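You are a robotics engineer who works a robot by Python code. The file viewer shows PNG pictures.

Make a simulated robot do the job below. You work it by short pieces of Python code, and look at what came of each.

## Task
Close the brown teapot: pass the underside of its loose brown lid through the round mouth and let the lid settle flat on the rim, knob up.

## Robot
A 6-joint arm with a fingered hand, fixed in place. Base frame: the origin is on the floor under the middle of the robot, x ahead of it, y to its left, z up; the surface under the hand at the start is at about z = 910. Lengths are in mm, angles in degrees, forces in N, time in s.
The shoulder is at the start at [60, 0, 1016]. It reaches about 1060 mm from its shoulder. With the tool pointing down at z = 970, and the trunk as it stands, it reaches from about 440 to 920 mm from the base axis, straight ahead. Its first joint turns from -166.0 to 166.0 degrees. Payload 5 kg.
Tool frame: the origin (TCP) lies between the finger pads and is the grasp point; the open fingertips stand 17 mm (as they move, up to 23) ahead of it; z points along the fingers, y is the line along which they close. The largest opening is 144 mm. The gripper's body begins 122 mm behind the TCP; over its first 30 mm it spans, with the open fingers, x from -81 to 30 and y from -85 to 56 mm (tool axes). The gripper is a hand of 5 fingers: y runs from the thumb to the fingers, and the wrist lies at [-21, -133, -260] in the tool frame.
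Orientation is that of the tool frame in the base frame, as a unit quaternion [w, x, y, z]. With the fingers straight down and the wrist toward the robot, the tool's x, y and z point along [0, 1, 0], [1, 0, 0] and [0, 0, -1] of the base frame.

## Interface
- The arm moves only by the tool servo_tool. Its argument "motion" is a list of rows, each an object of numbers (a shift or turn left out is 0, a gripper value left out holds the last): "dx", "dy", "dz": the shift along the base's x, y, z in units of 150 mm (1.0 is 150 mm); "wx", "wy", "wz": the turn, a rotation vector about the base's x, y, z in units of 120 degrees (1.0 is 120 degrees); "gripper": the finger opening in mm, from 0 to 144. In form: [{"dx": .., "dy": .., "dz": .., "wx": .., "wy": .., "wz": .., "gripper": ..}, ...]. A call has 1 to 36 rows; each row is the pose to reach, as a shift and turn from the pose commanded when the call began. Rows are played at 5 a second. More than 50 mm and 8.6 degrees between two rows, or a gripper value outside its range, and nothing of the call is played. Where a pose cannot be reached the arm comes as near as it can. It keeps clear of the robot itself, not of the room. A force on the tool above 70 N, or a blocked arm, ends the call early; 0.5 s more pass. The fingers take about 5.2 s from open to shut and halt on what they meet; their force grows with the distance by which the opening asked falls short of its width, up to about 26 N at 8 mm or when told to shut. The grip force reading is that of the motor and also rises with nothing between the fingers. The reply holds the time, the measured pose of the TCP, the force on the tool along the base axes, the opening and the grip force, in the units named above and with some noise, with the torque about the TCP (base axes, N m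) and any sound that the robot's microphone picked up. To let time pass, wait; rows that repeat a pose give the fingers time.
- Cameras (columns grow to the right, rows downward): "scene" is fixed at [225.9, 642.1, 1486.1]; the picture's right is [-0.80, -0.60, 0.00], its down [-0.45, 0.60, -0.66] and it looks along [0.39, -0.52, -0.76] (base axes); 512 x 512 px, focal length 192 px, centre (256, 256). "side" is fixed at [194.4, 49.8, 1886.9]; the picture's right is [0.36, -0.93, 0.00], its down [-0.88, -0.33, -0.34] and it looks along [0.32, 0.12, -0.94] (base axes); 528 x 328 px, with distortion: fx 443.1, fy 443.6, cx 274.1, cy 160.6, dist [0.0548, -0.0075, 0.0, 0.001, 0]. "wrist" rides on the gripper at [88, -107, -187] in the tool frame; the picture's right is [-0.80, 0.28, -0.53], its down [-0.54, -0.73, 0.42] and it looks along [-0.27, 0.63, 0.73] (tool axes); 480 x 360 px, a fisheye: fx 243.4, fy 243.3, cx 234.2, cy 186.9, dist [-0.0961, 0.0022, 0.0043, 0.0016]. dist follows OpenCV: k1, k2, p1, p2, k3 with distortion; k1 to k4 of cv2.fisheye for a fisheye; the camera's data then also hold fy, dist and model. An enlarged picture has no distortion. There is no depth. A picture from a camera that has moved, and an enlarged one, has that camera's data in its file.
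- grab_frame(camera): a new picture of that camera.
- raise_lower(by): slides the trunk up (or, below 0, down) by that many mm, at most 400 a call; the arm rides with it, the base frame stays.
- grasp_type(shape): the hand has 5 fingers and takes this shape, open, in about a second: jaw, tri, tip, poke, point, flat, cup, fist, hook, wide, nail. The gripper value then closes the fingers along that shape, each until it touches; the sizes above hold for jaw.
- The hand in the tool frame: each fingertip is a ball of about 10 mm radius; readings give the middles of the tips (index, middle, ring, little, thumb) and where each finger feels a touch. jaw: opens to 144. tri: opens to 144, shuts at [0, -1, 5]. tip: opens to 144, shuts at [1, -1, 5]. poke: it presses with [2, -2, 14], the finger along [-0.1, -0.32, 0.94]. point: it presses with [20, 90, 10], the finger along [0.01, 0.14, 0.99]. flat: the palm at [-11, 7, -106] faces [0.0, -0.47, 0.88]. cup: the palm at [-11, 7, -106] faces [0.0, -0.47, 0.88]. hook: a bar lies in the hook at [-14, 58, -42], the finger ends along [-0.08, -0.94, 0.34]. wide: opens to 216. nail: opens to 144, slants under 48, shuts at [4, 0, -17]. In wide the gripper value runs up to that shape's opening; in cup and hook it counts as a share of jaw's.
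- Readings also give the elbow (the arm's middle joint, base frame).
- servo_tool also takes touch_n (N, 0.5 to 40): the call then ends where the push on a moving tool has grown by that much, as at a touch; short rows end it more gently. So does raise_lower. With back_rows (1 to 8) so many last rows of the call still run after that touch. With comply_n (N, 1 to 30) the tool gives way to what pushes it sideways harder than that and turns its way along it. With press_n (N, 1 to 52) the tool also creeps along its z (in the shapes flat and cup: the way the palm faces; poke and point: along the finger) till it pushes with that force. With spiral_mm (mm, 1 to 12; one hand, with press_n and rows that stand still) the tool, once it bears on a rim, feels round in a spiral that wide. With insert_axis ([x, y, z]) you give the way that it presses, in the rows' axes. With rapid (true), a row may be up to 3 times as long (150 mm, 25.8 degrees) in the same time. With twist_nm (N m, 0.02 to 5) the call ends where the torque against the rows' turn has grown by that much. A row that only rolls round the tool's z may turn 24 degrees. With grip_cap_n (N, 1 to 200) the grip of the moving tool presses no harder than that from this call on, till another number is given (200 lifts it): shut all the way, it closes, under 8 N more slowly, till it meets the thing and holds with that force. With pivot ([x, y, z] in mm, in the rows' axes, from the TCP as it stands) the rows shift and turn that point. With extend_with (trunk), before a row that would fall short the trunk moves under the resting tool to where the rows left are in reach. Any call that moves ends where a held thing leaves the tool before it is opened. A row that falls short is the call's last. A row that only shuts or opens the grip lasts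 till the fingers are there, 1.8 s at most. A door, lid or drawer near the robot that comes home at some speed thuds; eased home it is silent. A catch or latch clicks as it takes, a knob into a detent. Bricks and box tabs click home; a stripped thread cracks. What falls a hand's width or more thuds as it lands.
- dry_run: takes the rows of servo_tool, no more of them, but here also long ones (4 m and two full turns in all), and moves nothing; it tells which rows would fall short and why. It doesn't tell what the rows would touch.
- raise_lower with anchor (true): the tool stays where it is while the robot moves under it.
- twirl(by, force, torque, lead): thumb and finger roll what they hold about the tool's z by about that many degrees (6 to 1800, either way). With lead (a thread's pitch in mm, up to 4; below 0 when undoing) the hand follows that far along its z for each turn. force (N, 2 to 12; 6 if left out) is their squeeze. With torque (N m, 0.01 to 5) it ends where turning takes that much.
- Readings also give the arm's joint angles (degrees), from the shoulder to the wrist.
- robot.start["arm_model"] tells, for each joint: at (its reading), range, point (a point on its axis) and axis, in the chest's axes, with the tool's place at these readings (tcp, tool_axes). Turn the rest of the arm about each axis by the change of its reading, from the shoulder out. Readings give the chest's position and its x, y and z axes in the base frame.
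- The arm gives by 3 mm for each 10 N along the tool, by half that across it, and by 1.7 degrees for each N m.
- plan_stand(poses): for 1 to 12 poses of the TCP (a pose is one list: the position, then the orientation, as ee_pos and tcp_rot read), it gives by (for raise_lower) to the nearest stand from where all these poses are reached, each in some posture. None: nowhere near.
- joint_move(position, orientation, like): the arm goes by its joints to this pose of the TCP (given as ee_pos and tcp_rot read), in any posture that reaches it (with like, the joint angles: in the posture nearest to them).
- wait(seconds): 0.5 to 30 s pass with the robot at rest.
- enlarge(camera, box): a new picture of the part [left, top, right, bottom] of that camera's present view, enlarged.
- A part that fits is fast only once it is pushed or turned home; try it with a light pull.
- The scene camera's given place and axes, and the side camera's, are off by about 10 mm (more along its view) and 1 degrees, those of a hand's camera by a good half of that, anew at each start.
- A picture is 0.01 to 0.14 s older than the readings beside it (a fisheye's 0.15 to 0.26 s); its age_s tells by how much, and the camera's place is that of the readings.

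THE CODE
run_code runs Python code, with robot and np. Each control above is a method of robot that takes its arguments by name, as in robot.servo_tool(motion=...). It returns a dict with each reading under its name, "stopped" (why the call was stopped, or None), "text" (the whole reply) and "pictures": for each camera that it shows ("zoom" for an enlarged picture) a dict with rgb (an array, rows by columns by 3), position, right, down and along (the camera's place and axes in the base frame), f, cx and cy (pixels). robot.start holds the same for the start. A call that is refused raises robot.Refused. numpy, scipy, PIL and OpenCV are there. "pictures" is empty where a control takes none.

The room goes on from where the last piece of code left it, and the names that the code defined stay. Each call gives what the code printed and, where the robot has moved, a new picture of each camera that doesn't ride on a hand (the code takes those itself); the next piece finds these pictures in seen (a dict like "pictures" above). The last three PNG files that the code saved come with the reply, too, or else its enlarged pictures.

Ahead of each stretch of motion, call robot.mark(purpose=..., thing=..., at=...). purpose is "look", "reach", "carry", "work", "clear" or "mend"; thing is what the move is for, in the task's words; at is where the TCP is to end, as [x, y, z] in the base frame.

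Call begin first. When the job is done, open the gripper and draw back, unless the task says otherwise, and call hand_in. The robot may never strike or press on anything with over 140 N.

Request:
begin()

```text
The code runs in /workdir/runs/start0.
t: 0.0
ee_pos: [568.7, 165.5, 1111.2]
tcp_rot: [0.001, 0.707, 0.707, 0.0]
wrist_force: [0.5, -0.5, 0.4]
moment: [-0.01, 0.0, 0.03]
width: 143.6
gripper_force: 0.1
shape: jaw
fingertips: [[9.3, 81.3, 4.9], [-16.1, 82.2, 5.8], [-39.0, 83.4, -0.4], [-60.7, 79.8, -26.1], [0.2, -83.2, 3.1]]
joint angles: [-20.9, -8.0, 0.0, 103.4, -31.9, 59.1, 11.5]
elbow: [51.9, -7.7, 1368.9]
trunk travel left (down, up): [-425.0, 165.0]
chest position: [0.8, 0.2, 1015.0]
chest axes: [[1.0, 0.0, -0.0006], [0.0, 1.0, -0.0007], [0.0006, 0.0007, 1.0]]
at 0 s; pictures: scene, side
```

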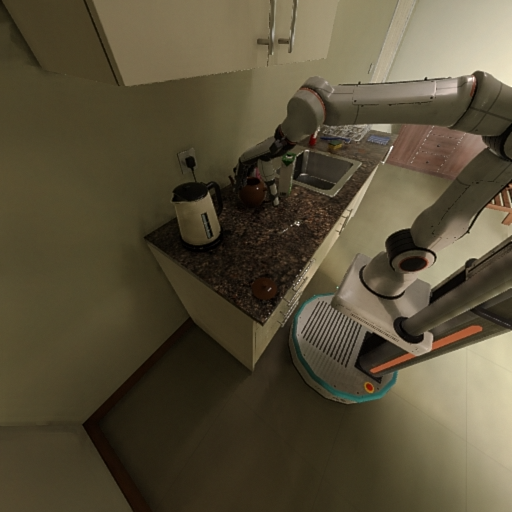

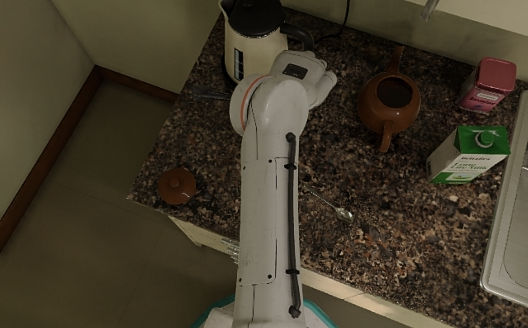

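```python
from PIL import Image
import cv2
print(robot.start.keys())
for k,p in robot.start['pictures'].items():
    print(k,{a:b for a,b in p.items() if a!='rgb'})
def sv(p,name,s=1):
    im=Image.fromarray(np.asarray(p['rgb']).astype(np.uint8))
    if s!=1: im=im.resize((int(im.width*s),int(im.height*s)),Image.LANCZOS)
    im.save(name)
def enl(cam,box,name=None):
    r=robot.enlarge(camera=cam,box=box)
    p=r['pictures']['zoom']
    if name: sv(p,name)
    print(name,p['rgb'].shape,{a:b for a,b in p.items() if a!='rgb'})
    return p
a=enl('side',[147,156,207,216],'lid_side.png')
b=enl('scene',[240,263,290,313],'lid_scene.png')
c=enl('side',[330,40,450,160],'pot_side.png')
print(robot.start['arm_model'])
```

```text
dict_keys(['stopped', 'text', 't', 'ee_pos', 'tcp_rot', 'wrist_force', 'moment', 'width', 'gripper_force', 'shape', 'fingertips', 'joint angles', 'elbow', 'trunk travel left (down, up)', 'chest position', 'chest axes', 'pictures', 'arm_model'])
scene {'position': array([ 225.9,  642.1, 1486.1]), 'right': array([-0.7988, -0.6016,  0.    ]), 'down': array([-0.4541,  0.6031, -0.6558]), 'along': array([ 0.3945, -0.5239, -0.755 ]), 'f': 191.5, 'cx': 256.0, 'cy': 256.0, 'age_s': 0.08}
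wrist {'position': array([ 462. ,  251.4, 1297.4]), 'right': array([ 0.284 , -0.796 ,  0.5345]), 'down': array([-0.7259, -0.5428, -0.4224]), 'along': array([ 0.6264, -0.2681, -0.732 ]), 'f': 243.4, 'cx': 234.2, 'cy': 186.9, 'fy': 243.3, 'dist': array([-0.0961,  0.0022,  0.0043,  0.0016]), 'model': 'fisheye', 'age_s': 0.19}
side {'position': array([ 194.4,   49.8, 1886.9]), 'right': array([ 0.3565, -0.9343,  0.    ]), 'down': array([-0.877 , -0.3346, -0.3447]), 'along': array([ 0.3221,  0.1229, -0.9387]), 'f': 443.1, 'cx': 274.1, 'cy': 160.6, 'fy': 443.6, 'dist': array([ 0.0548, -0.0075,  0.    ,  0.001 ,  0.    ]), 'model': 'radial', 'age_s': 0.083}
lid_side.png (328, 528, 3) {'position': array([ 194.4,   49.8, 1886.9]), 'right': array([ 0.3565, -0.9343,  0.    ]), 'down': array([-0.877 , -0.3346, -0.3447]), 'along': array([ 0.3221,  0.1229, -0.9387]), 'f': 2431.1, 'cx': 795.0, 'cy': 25.2, 'age_s': 0.083}
lid_scene.png (512, 512, 3) {'position': array([ 225.9,  642.1, 1486.1]), 'right': array([-0.7988, -0.6016,  0.    ]), 'down': array([-0.4541,  0.6031, -0.6558]), 'along': array([ 0.3945, -0.5239, -0.755 ]), 'f': 1960.6, 'cx': 163.8, 'cy': -71.7, 'age_s': 0.08}
pot_side.png (328, 528, 3) {'position': array([ 194.4,   49.8, 1886.9]), 'right': array([ 0.3565, -0.9343,  0.    ]), 'down': array([-0.877 , -0.3346, -0.3447]), 'along': array([ 0.3221,  0.1229, -0.9387]), 'f': 1219.7, 'cx': -52.4, 'cy': 329.9, 'age_s': 0.083}
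{'at': [-20.86, -7.98, 0.0, 103.36, -31.93, 59.13, 11.47], 'range': [[-164.0, 164.0], [-84.0, 118.0], [0.0, 0.0], [2.0, 147.0], [-164.0, 164.0], [-164.0, 164.0], [-172.0, 172.0]], 'point': [[59.5, -0.6, -171.4], [59.4, -0.8, 0.3], [45.6, -6.1, 105.4], [49.5, -4.7, 356.0], [175.1, 43.1, 382.8], [434.7, 142.0, 356.8], [476.8, 142.1, 300.9]], 'axis': [[0.0006, 0.0007, -1.0], [-0.3561, 0.9345, 0.0005], [0.0, 0.0, 0.0], [-0.3561, 0.9345, 0.0005], [0.9304, 0.3546, -0.093], [0.1638, 0.8491, -0.5022], [0.6023, 0.0007, -0.7982]], 'slides': [False, False, False, False, False, False, False], 'tcp': [568.2, 163.6, 96.7], 'tool_axes': [[-0.0001, 1.0, 0.0009], [1.0, 0.0001, 0.0007], [0.0007, 0.0009, -1.0]]}
at 0 s; pictures: lid_side.png, lid_scene.png, pot_side.png
```

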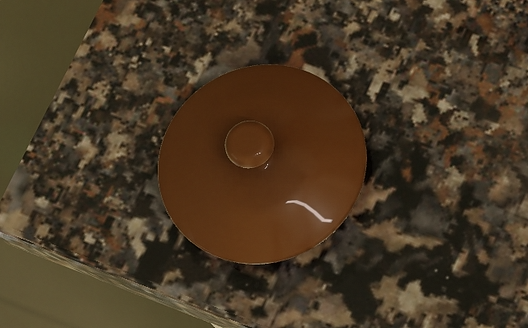

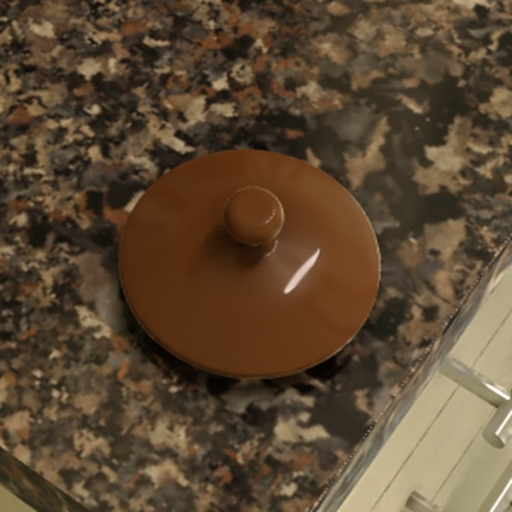

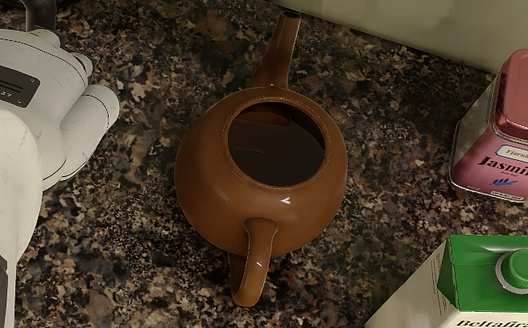

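```python
d=enl('scene',[228,166,278,216],'pot_scene.png')
e=enl('side',[368,66,422,120],'pot_side2.png')
w0=robot.grab_frame(camera='wrist')['pictures']['wrist']
sv(w0,'wrist.png',2)
```

```text
pot_scene.png (512, 512, 3) {'position': array([ 225.9,  642.1, 1486.1]), 'right': array([-0.7988, -0.6016,  0.    ]), 'down': array([-0.4541,  0.6031, -0.6558]), 'along': array([ 0.3945, -0.5239, -0.755 ]), 'f': 1960.6, 'cx': 286.7, 'cy': 921.6, 'age_s': 0.08}
pot_side2.png (328, 528, 3) {'position': array([ 194.4,   49.8, 1886.9]), 'right': array([ 0.3565, -0.9343,  0.    ]), 'down': array([-0.877 , -0.3346, -0.3447]), 'along': array([ 0.3221,  0.1229, -0.9387]), 'f': 2710.3, 'cx': -470.8, 'cy': 574.7, 'age_s': 0.083}
at 0 s; pictures: pot_scene.png, pot_side2.png, wrist.png
```

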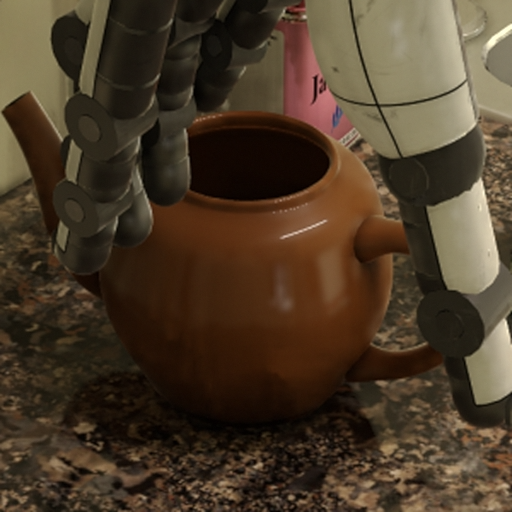

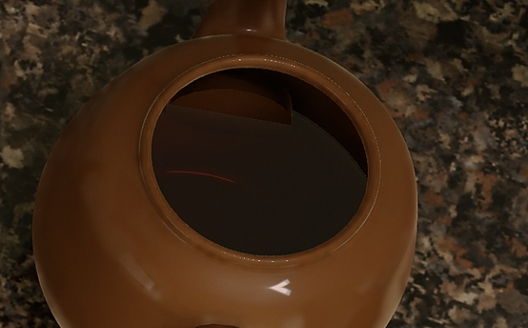

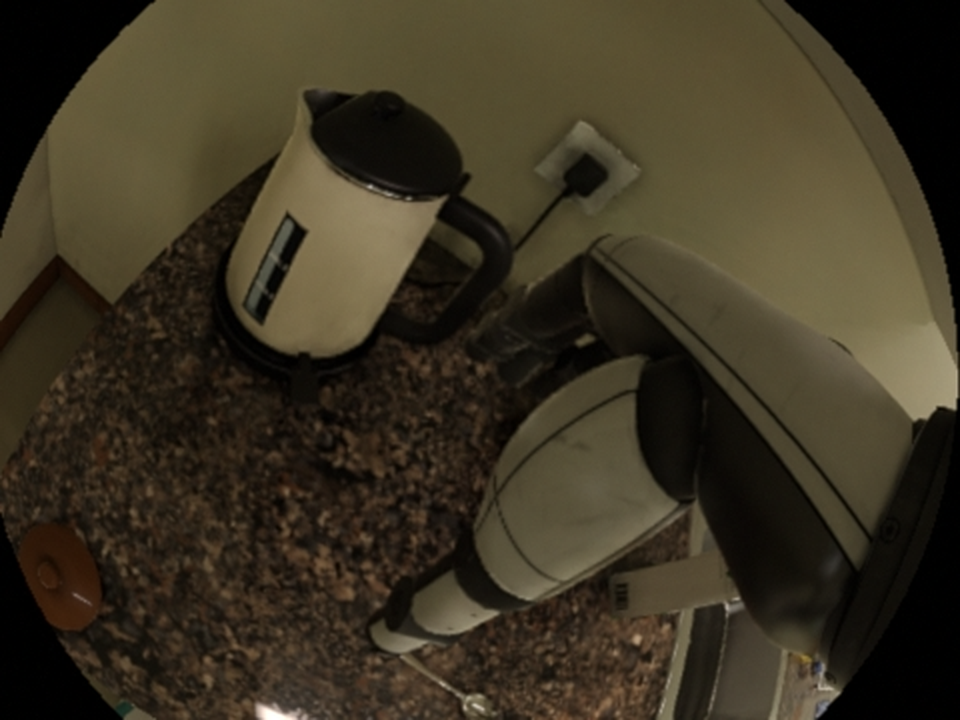

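```python
def ray(p,u,v):
    if 'dist' in p and p.get('model')=='fisheye':
        K=np.array([[p['f'],0,p['cx']],[0,p['fy'],p['cy']],[0,0,1]])
        x,y=cv2.fisheye.undistortPoints(np.array([[[u,v]]],float),K,np.array(p['dist'],float)).ravel()
    elif 'dist' in p:
        K=np.array([[p['f'],0,p['cx']],[0,p['fy'],p['cy']],[0,0,1]])
        x,y=cv2.undistortPoints(np.array([[[u,v]]],float),K,np.array(p['dist'],float)).ravel()
    else:
        x,y=(u-p['cx'])/p['f'],(v-p['cy'])/p['f']
    d=x*np.array(p['right'])+y*np.array(p['down'])+np.array(p['along'])
    return np.array(p['position'],float),d/np.linalg.norm(d)
def proj(p,P):
    P=np.atleast_2d(np.array(P,float))-np.array(p['position'])
    X=np.stack([P@p['right'],P@p['down'],P@p['along']],1)
    if 'dist' in p:
        K=np.array([[p['f'],0,p['cx']],[0,p['fy'],p['cy']],[0,0,1]])
        if p.get('model')=='fisheye':
            return cv2.fisheye.projectPoints(X[None],np.zeros(3),np.zeros(3),K,np.array(p['dist'],float))[0].reshape(-1,2)
        return cv2.projectPoints(X,np.zeros(3),np.zeros(3),K,np.array(p['dist'],float))[0].reshape(-1,2)
    return np.stack([p['cx']+p['f']*X[:,0]/X[:,2],p['cy']+p['f']*X[:,1]/X[:,2]],1)
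def tri(*rs):
    A=np.zeros((3,3));B=np.zeros(3)
    for o,d_ in rs:
        M=np.eye(3)-np.outer(d_,d_);A+=M;B+=M@o
    P=np.linalg.solve(A,B)
    return P,[np.linalg.norm(np.cross(P-o,d_)) for o,d_ in rs]
def onz(r,z):
    o,d_=r;return o+d_*(z-o[2])/d_[2]
np.set_printoptions(precision=2,suppress=True)
print('knob',tri(ray(a,249.5,144),ray(b,254,215)))
print('lid',tri(ray(a,262.5,164),ray(b,250,263)))
print('mouth',tri(ray(e,260,161),ray(d,250,162)))
wl=enl('wrist',[0,250,80,325],'lid_wrist.png')
```

```text
knob (array([395.76, 357.37, 963.44]), [np.float64(8.722601436437643), np.float64(8.722601436437818)])
lid (array([395.76, 357.87, 935.61]), [np.float64(8.773167028631455), np.float64(8.773167028631669)])
mouth (array([ 735.48,  -21.99, 1037.51]), [np.float64(10.617603575810884), np.float64(10.617603575810683)])
lid_wrist.png (480, 480, 3) {'position': array([ 462. ,  251.4, 1297.4]), 'right': array([ 0.28, -0.8 ,  0.53]), 'down': array([-0.73, -0.54, -0.42]), 'along': array([ 0.63, -0.27, -0.73]), 'f': 264.8, 'cx': 567.7, 'cy': -88.0, 'age_s': 0.19}
at 0 s; pictures: lid_wrist.png
```

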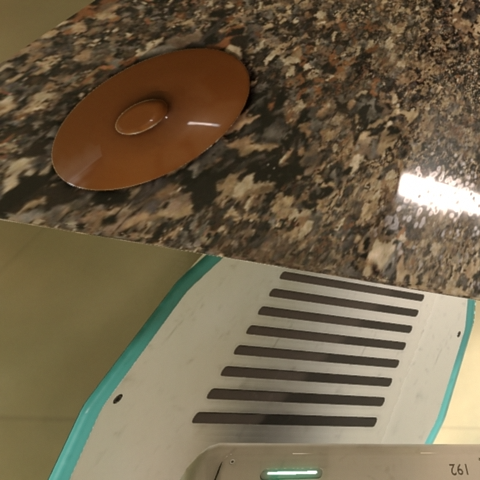

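```python
def enq(cam,box):
    return robot.enlarge(camera=cam,box=box)['pictures']['zoom']
views={'side':[], 'scene':[], 'wrist':[]}
for box in ([120,100,270,230],[290,120,490,250],[300,180,500,310],[290,10,490,140]):
    views['side'].append(enq('side',box))
for box in ([200,235,300,335],[235,180,335,280],[140,200,240,300]):
    views['scene'].append(enq('scene',box))
for box in ([60,170,220,330],[130,150,260,280],[150,260,340,360]):
    views['wrist'].append(enq('wrist',box))
def ortho(p,z=910,x0=300,x1=900,y0=-350,y1=500,res=1.0):
    xs=np.arange(x1,x0,-res);ys=np.arange(y1,y0,-res)
    X,Y=np.meshgrid(xs,ys,indexing='ij')
    P=np.stack([X.ravel(),Y.ravel(),np.full(X.size,z)],1)
    uv=proj(p,P).astype(np.float32)
    front=((P-p['position'])@p['along'])>10
    uv[~front]=-100
    uv=uv.reshape(X.shape+(2,))
    return cv2.remap(np.asarray(p['rgb']).astype(np.uint8),uv[...,0]-0.5,uv[...,1]-0.5,cv2.INTER_LINEAR)
outs=[]
for k in views:
    acc=None
    for p in views[k]:
        o=ortho(p)
        acc=o if acc is None else np.where((acc.sum(2,keepdims=True)>0),acc,o)
    outs.append(acc)
Image.fromarray(np.vstack(outs)).save('ortho.png')
```

```text
at 0 s; pictures: ortho.png
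```

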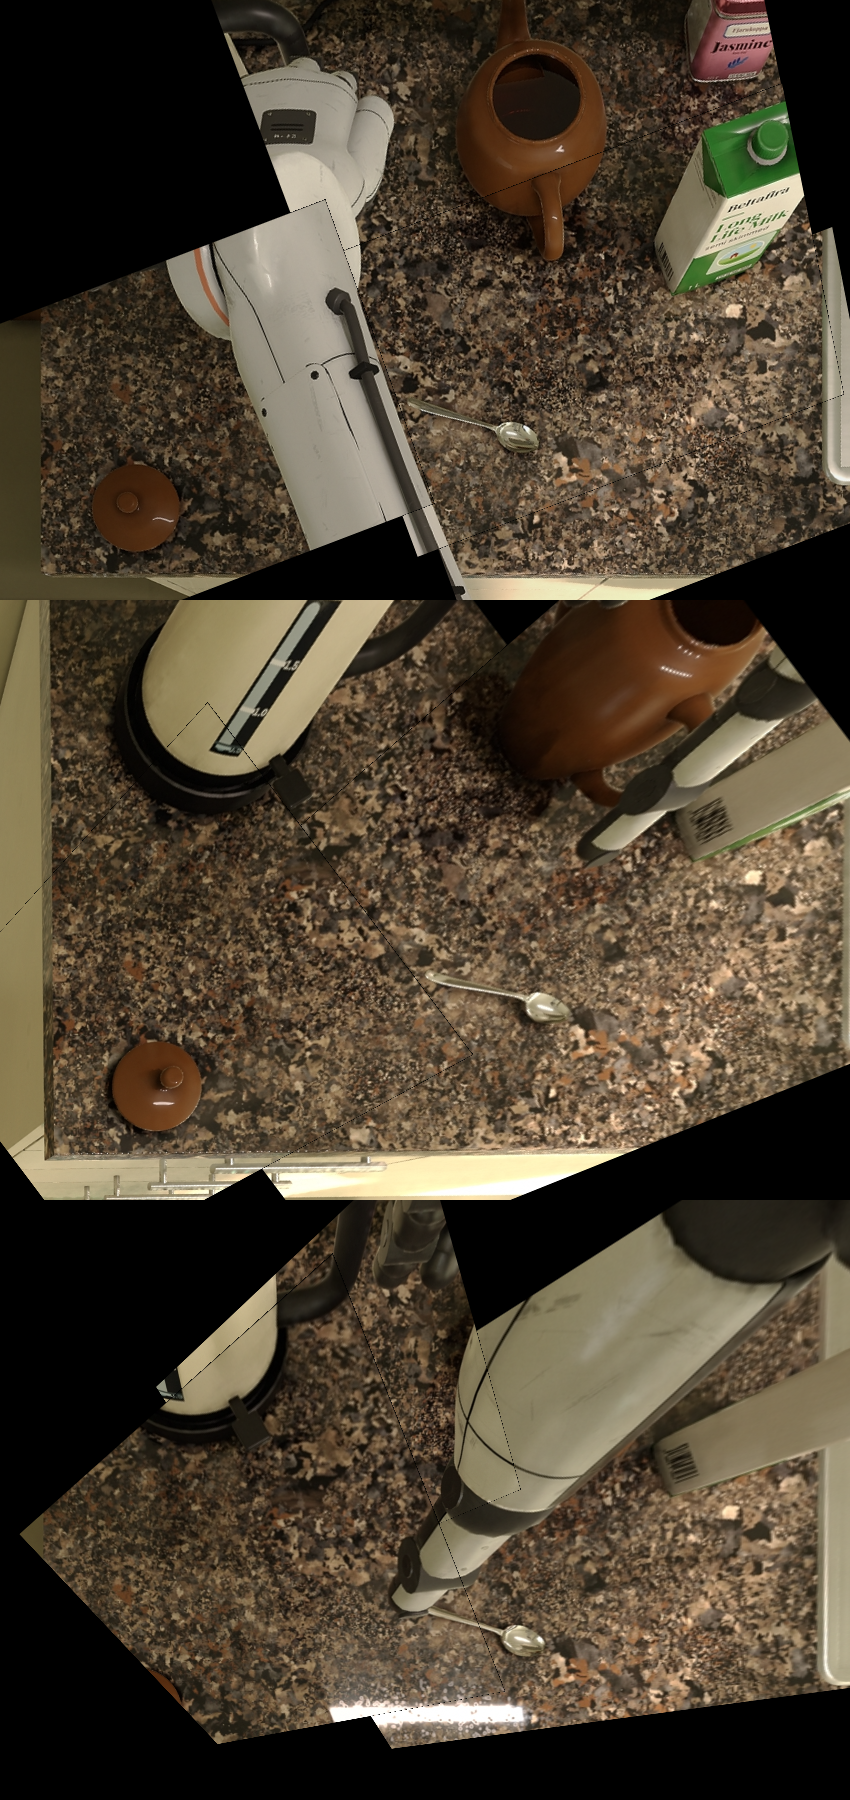

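```python
from scipy.spatial.transform import Rotation as Rot
from scipy.optimize import least_squares
views['wrist'].append(wl)
for k in views:
    for p in views[k]: p['cam']=k
a['cam']=c['cam']=e['cam']='side'; b['cam']=d['cam']='scene'; w0['cam']='wrist'
sift=cv2.SIFT_create(nfeatures=6000,contrastThreshold=0.02)
def feats(p,res=1.0):
    o=ortho(p,res=res);g=cv2.cvtColor(o,cv2.COLOR_RGB2GRAY)
    m=cv2.erode((o.sum(2)>0).astype(np.uint8),np.ones((9,9),np.uint8))
    kp,de=sift.detectAndCompute(g,m)
    XY=np.array([[900-k.pt[1]*res,500-k.pt[0]*res,910] for k in kp])
    p['XY']=XY;p['de']=de
def match(p,q,maxn=60):
    if p['de'] is None or q['de'] is None: return None
    ms=cv2.BFMatcher().knnMatch(p['de'],q['de'],k=2)
    g=[m for m,n in ms if m.distance<0.75*n.distance and np.linalg.norm(p['XY'][m.queryIdx]-q['XY'][m.trainIdx])<70]
    if len(g)<10: return None
    A=np.array([p['XY'][m.queryIdx] for m in g]);B=np.array([q['XY'][m.trainIdx] for m in g])
    H,inl=cv2.findHomography(A[:,:2],B[:,:2],cv2.RANSAC,1.2)
    if inl is None or inl.sum()<10: return None
    i=np.where(inl.ravel())[0]
    n=len(i)
    if n>maxn: i=np.random.RandomState(0).choice(i,maxn,replace=False)
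    return (p,q,proj(p,A[i]),proj(q,B[i]),n)
allv=sum(views.values(),[])
for p in allv: feats(p)
pairs=[]
for i,p in enumerate(allv):
    for q in allv[i+1:]:
        if p['cam']!=q['cam']:
            m=match(p,q)
            if m: pairs.append(m);print(p['cam'],q['cam'],m[4])
def Rq(q): return Rot.from_quat([q[1],q[2],q[3],q[0]])
st=robot.start
tips=np.array(st['ee_pos'])+Rq(st['tcp_rot']).apply(st['fingertips'])
print(tips)
print(proj(st['pictures']['scene'],tips),proj(w0,tips))
f1=enl('scene',[222,160,292,215],'f1.png'); f2=enl('wrist',[165,280,235,345],'f2.png'); f3=enl('wrist',[220,140,300,210],'f3.png')
from PIL import ImageDraw
def mk(p,P,name,r=10,s=2):
    im=Image.fromarray(np.asarray(p['rgb']).astype(np.uint8));im=im.resize((im.width*s,im.height*s),Image.LANCZOS);dr=ImageDraw.Draw(im)
    for Q in np.atleast_2d(P):
        v=Q-p['position'];v/=np.linalg.norm(v);e1=np.cross(v,[0.3,0.5,0.8]);e1/=np.linalg.norm(e1);e2=np.cross(v,e1)
        t=np.linspace(0,2*np.pi,40)
        uv=proj(p,Q+r*(np.outer(np.cos(t),e1)+np.outer(np.sin(t),e2)))*s
        dr.line([tuple(x) for x in uv],fill=(0,255,0))
    im.save(name)
mk(f1,tips,'f1.png');mk(f2,tips,'f2.png');mk(f3,tips,'f3.png')
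```

```text
side scene 891
side scene 280
side scene 289
side wrist 571
side wrist 442
side scene 1004
side wrist 113
side wrist 106
side wrist 879
side scene 1095
side wrist 48
side wrist 988
side scene 135
side scene 67
side wrist 35
side wrist 219
side wrist 98
scene wrist 1432
scene wrist 172
scene wrist 316
scene wrist 879
scene wrist 1090
scene wrist 409
scene wrist 1851
scene wrist 662
scene wrist 619
scene wrist 365
scene wrist 28
[[ 650.01  174.79 1106.4 ]
 [ 650.91  149.39 1105.54]
 [ 652.1   126.5  1111.77]
 [ 648.46  104.84 1137.5 ]
 [ 485.5   165.7  1107.98]]
[[240.2  194.23]
 [244.43 191.4 ]
 [247.96 187.19]
 [252.14 178.66]
 [279.8  208.77]] [[244.93 174.49]
 [261.53 186.29]
 [279.24 193.72]
 [306.27 196.95]
 [202.83 317.19]]
f1.png (512, 512, 3) {'position': array([ 225.9,  642.1, 1486.1]), 'right': array([-0.8, -0.6,  0. ]), 'down': array([-0.45,  0.6 , -0.66]), 'along': array([ 0.39, -0.52, -0.76]), 'f': 1400.4, 'cx': 248.7, 'cy': 757.0, 'age_s': 0.08}
f2.png (480, 480, 3) {'position': array([ 462. ,  251.4, 1297.4]), 'right': array([ 0.28, -0.8 ,  0.53]), 'down': array([-0.73, -0.54, -0.42]), 'along': array([ 0.63, -0.27, -0.73]), 'f': 1087.4, 'cx': 440.0, 'cy': -445.2, 'age_s': 0.19}
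f3.png (480, 480, 3) {'position': array([ 462. ,  251.4, 1297.4]), 'right': array([ 0.28, -0.8 ,  0.53]), 'down': array([-0.73, -0.54, -0.42]), 'along': array([ 0.63, -0.27, -0.73]), 'f': 1396.5, 'cx': 83.0, 'cy': 312.6, 'age_s': 0.19}
at 0 s; pictures: f1.png, f2.png, f3.png
```

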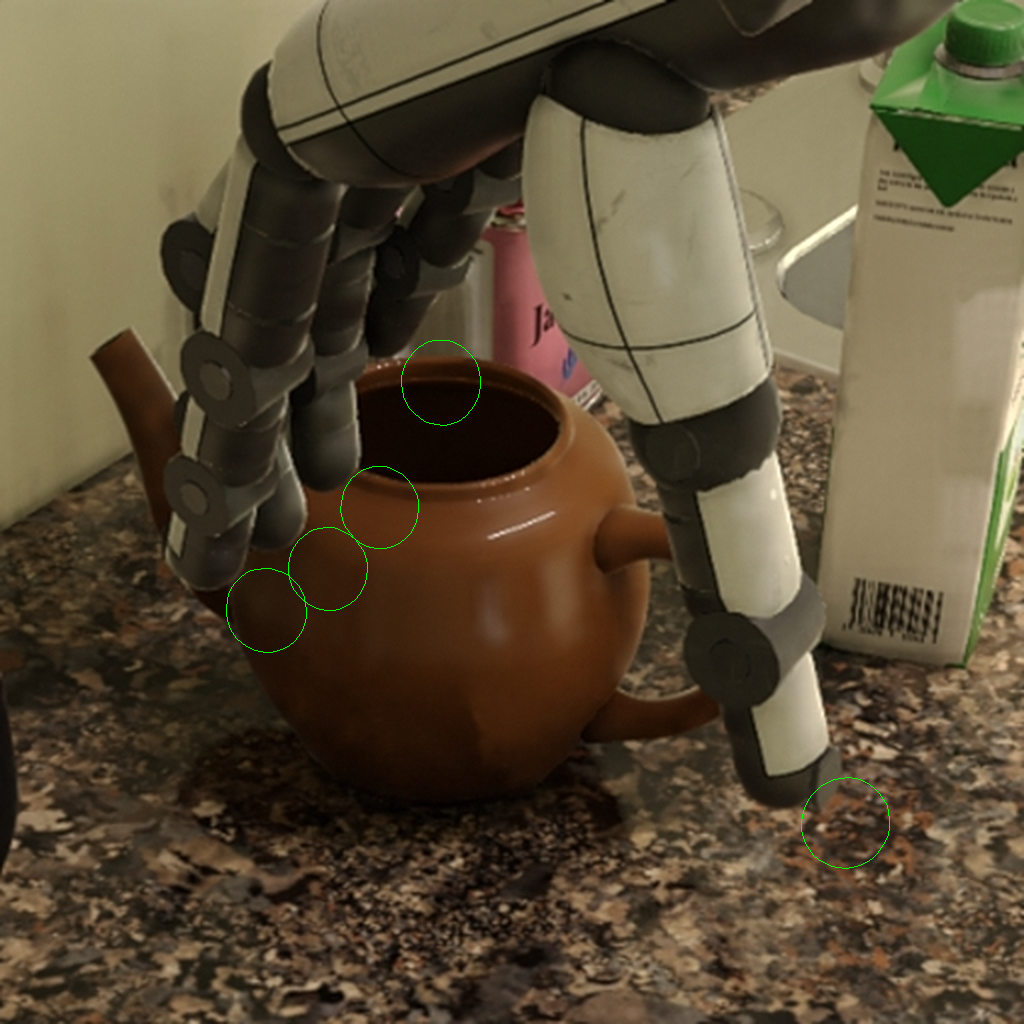

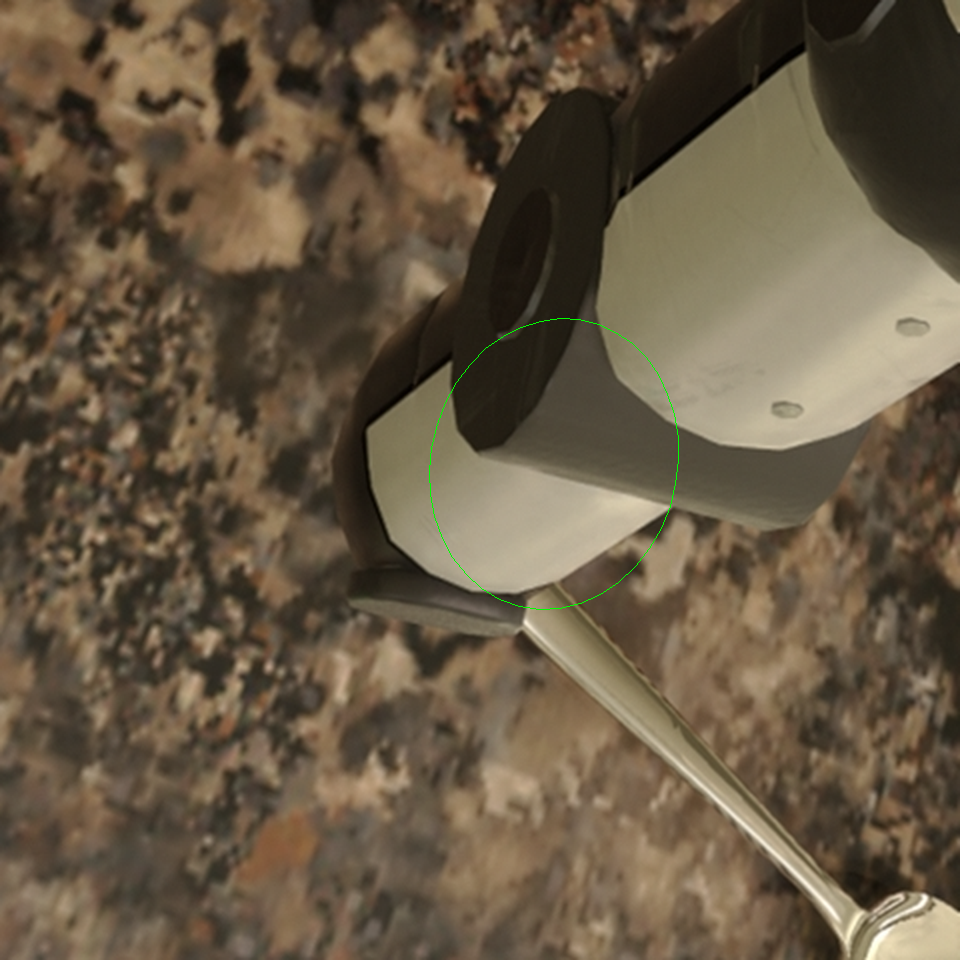

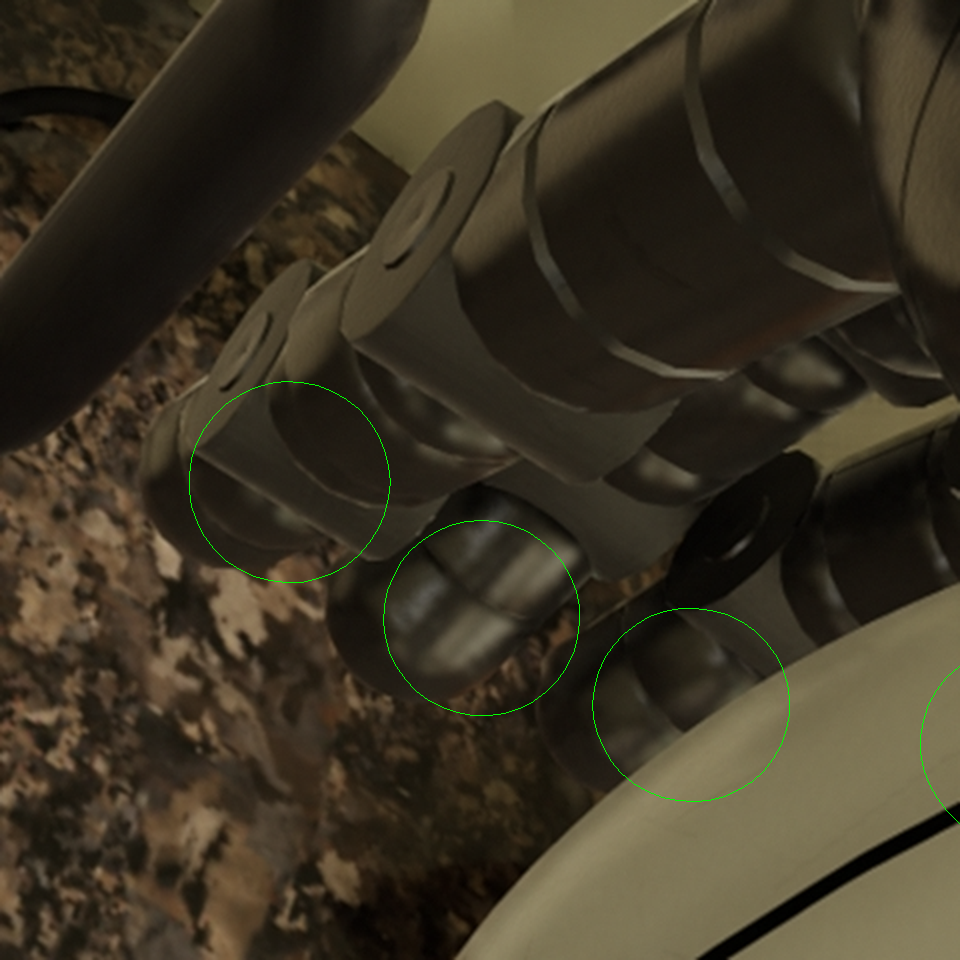

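```python
f1['cam']='scene';f2['cam']=f3['cam']='wrist'
known=[(f1,tips[0],(207/2,550/2),1.0),(f1,tips[1],(268/2,510/2),1.0),(f1,tips[2],(322/2,451/2),1.0),(f1,tips[4],(782/2,763/2),1.0),
       (f2,tips[4],(456/2,455/2),1.5),(f3,tips[0],(240/2,472/2),1.0),(f3,tips[1],(425/2,607/2),1.0),(f3,tips[2],(635/2,697/2),1.0)]
IDX={'scene':0,'side':6,'wrist':12}
def cor(p,x=None):
    if x is None: x=XC
    i=IDX[p['cam']]
    R=np.stack([p['right'],p['down'],p['along']],1)
    R2=R@Rot.from_rotvec(np.radians(x[i+3:i+6])).as_matrix()
    q=dict(p);q['position']=p['position']+R@x[i:i+3];q['right'],q['down'],q['along']=R2.T
    return q
def rays(p,uv):
    uv=np.atleast_2d(uv)
    D=np.outer((uv[:,0]-p['cx'])/p['f'],p['right'])+np.outer((uv[:,1]-p['cy'])/p['f'],p['down'])+p['along']
    return D/np.linalg.norm(D,axis=1,keepdims=True)
def plane(p,uv,z):
    D=rays(p,uv);return p['position']+D*((z-p['position'][2])/D[:,2:3])
def res(x,verbose=False):
    r=[]
    for p,q,u,v,n in pairs:
        r.append(((plane(cor(p,x),u,x[18])-plane(cor(q,x),v,x[18]))[:,:2]/1.5).ravel())
    if verbose: print('plane rms',np.sqrt(np.mean(np.concatenate(r)**2))*1.5)
    for p,P,uv,s in known:
        o,dd=ray(cor(p,x),*uv);r.append(np.cross(P-o,dd)/s)
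        if verbose: print(p['cam'],np.linalg.norm(r[-1])*s)
    sg=np.array([8,8,14,.8,.8,.8]*2+[5,5,8,.5,.5,.5])
    r.append(x[:18]/sg);r.append([(x[18]-910)/5])
    return np.concatenate(r)
x0=np.zeros(19);x0[18]=910
S=least_squares(res,x0);XC=S.x;print(XC);res(XC,True)
print(np.sqrt(np.diag(np.linalg.inv(S.jac.T@S.jac))))
print('knob',tri(ray(cor(a),249.5,144),ray(cor(b),254,215),ray(cor(wl),142,116)))
print('lid',tri(ray(cor(a),262.5,164),ray(cor(b),250,263)))
print('mouth',tri(ray(cor(e),260,161),ray(cor(d),250,162)))
```

```text
[  4.05  10.72   0.68  -0.26   0.91  -0.07   0.71  -3.26   1.38  -0.29
   0.37  -0.37   5.6    1.2    1.4    0.03   0.03  -0.45 910.31]
plane rms 0.18025439298062285
scene 0.3865461693591029
scene 0.08857411243314828
scene 0.5885539832248321
scene 0.5230401238248514
wrist 1.1613824171684002
wrist 0.6713431510469826
wrist 0.32099298298421053
wrist 0.22856644557723085
[2.73 1.41 3.74 0.04 0.16 0.19 2.55 1.72 4.91 0.09 0.11 0.23 0.71 0.84
 1.58 0.14 0.11 0.18 1.94]
knob (array([390.62, 352.55, 945.88]), [np.float64(0.14390197769072544), np.float64(0.21208353015516873), np.float64(0.3301860588935968)])
lid (array([390.34, 352.76, 917.39]), [np.float64(0.1708207314810664), np.float64(0.17082073148082716)])
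mouth (array([ 732.85,  -31.82, 1024.58]), [np.float64(0.7774775966454868), np.float64(0.7774775966454082)])
at 0 s; pictures: none, as the robot has not moved
```

```python
def circ(C,r,n=90):
    t=np.linspace(0,2*np.pi,n);return np.array(C)+r*np.stack([np.cos(t),np.sin(t),0*t],1)
def ov(p,curves,name,s=2,gain=1.5):
    im=Image.fromarray(np.clip(np.asarray(p['rgb']).astype(float)*gain,0,255).astype(np.uint8));im=im.resize((im.width*s,im.height*s),Image.LANCZOS);dr=ImageDraw.Draw(im)
    cols=[(0,255,0),(0,200,255),(255,0,255),(255,255,0),(255,255,255)]
    for i,Q in enumerate(curves):
        for u in proj(cor(p),Q)*s: dr.ellipse([u[0]-.8,u[1]-.8,u[0]+.8,u[1]+.8],fill=cols[i%5])
    im.save(name)
L=np.array([390.5,352.7])
ov(b,[circ([*L,917.4],42,60),circ([*L,945.5],9.5,24)],'o1.png')
M=[732.85,-31.82,1024.6]
ov(e,[circ(M,40,60),circ(M,44,60)],'o2.png')
ov(d,[circ(M,40,60),circ(M,44,60)],'o3.png')
```

```text
at 0 s; pictures: o1.png, o2.png, o3.png
```

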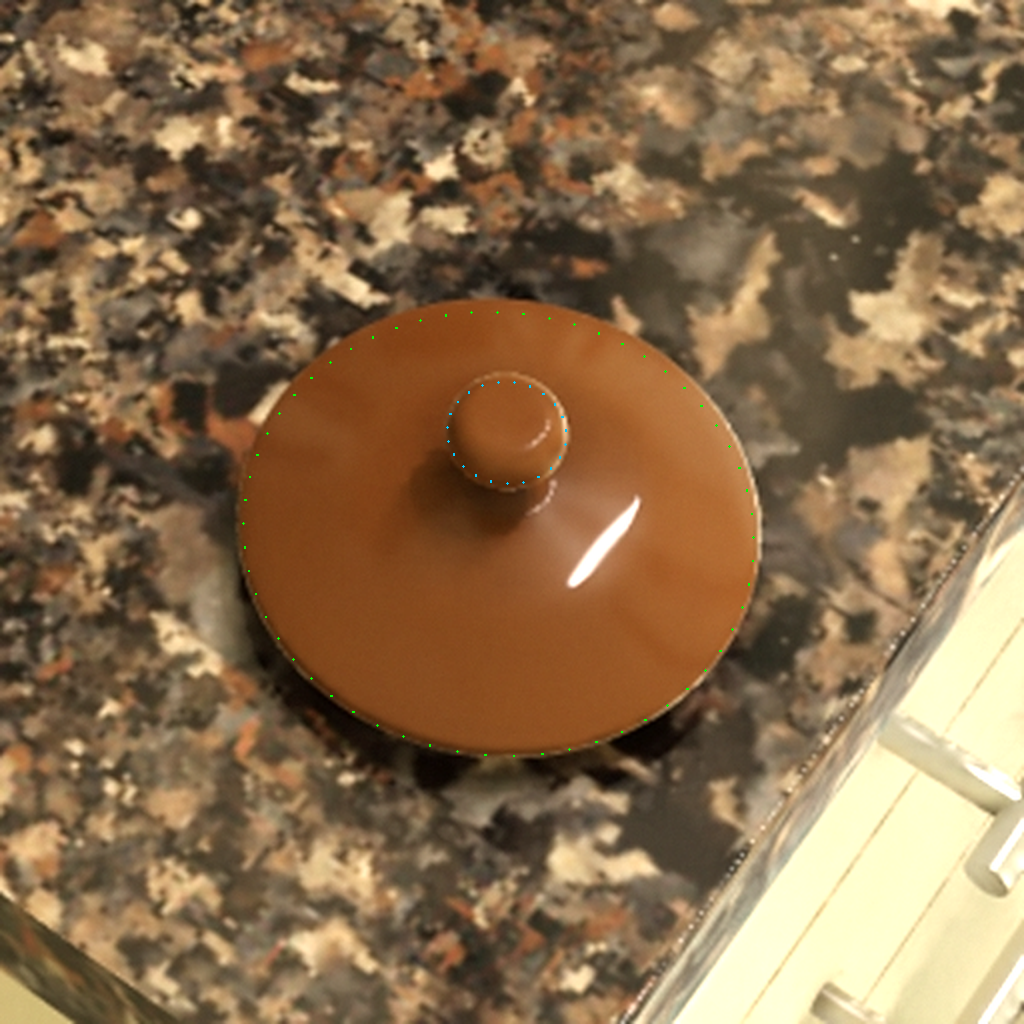

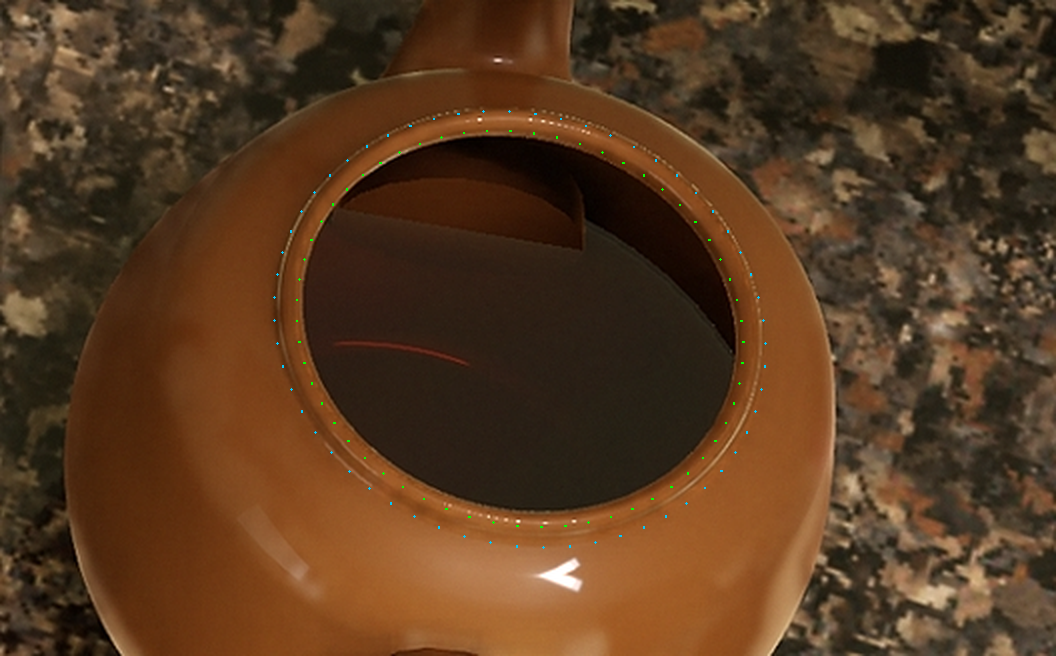

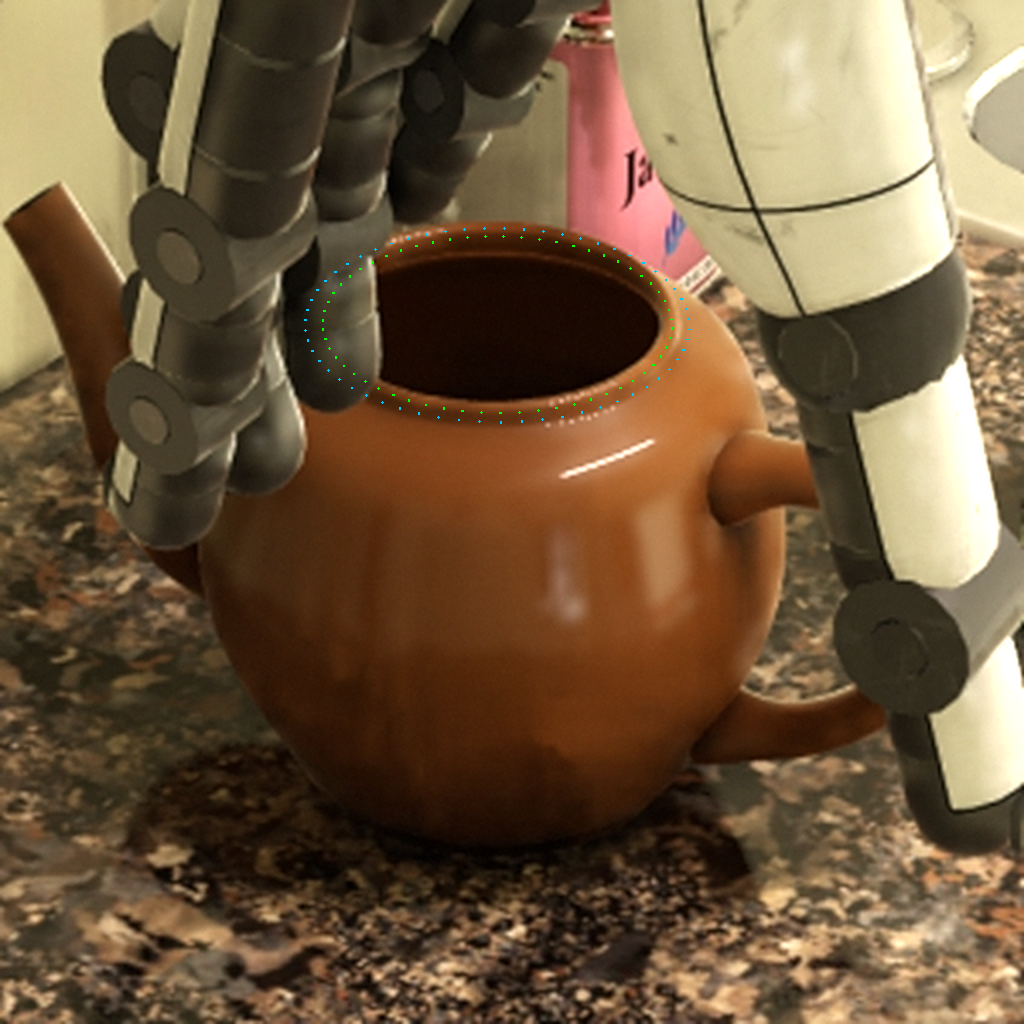

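```python
g1=enq('scene',[220,10,370,160]);g1['cam']='scene';sv(g1,'g1.png',2)
g2=enq('side',[370,0,528,98]);g2['cam']='side';sv(g2,'g2.png',2)
g3=enq('scene',[20,0,280,260]);g3['cam']='scene';sv(g3,'g3.png',2)
```

```text
at 0 s; pictures: g1.png, g2.png, g3.png
```

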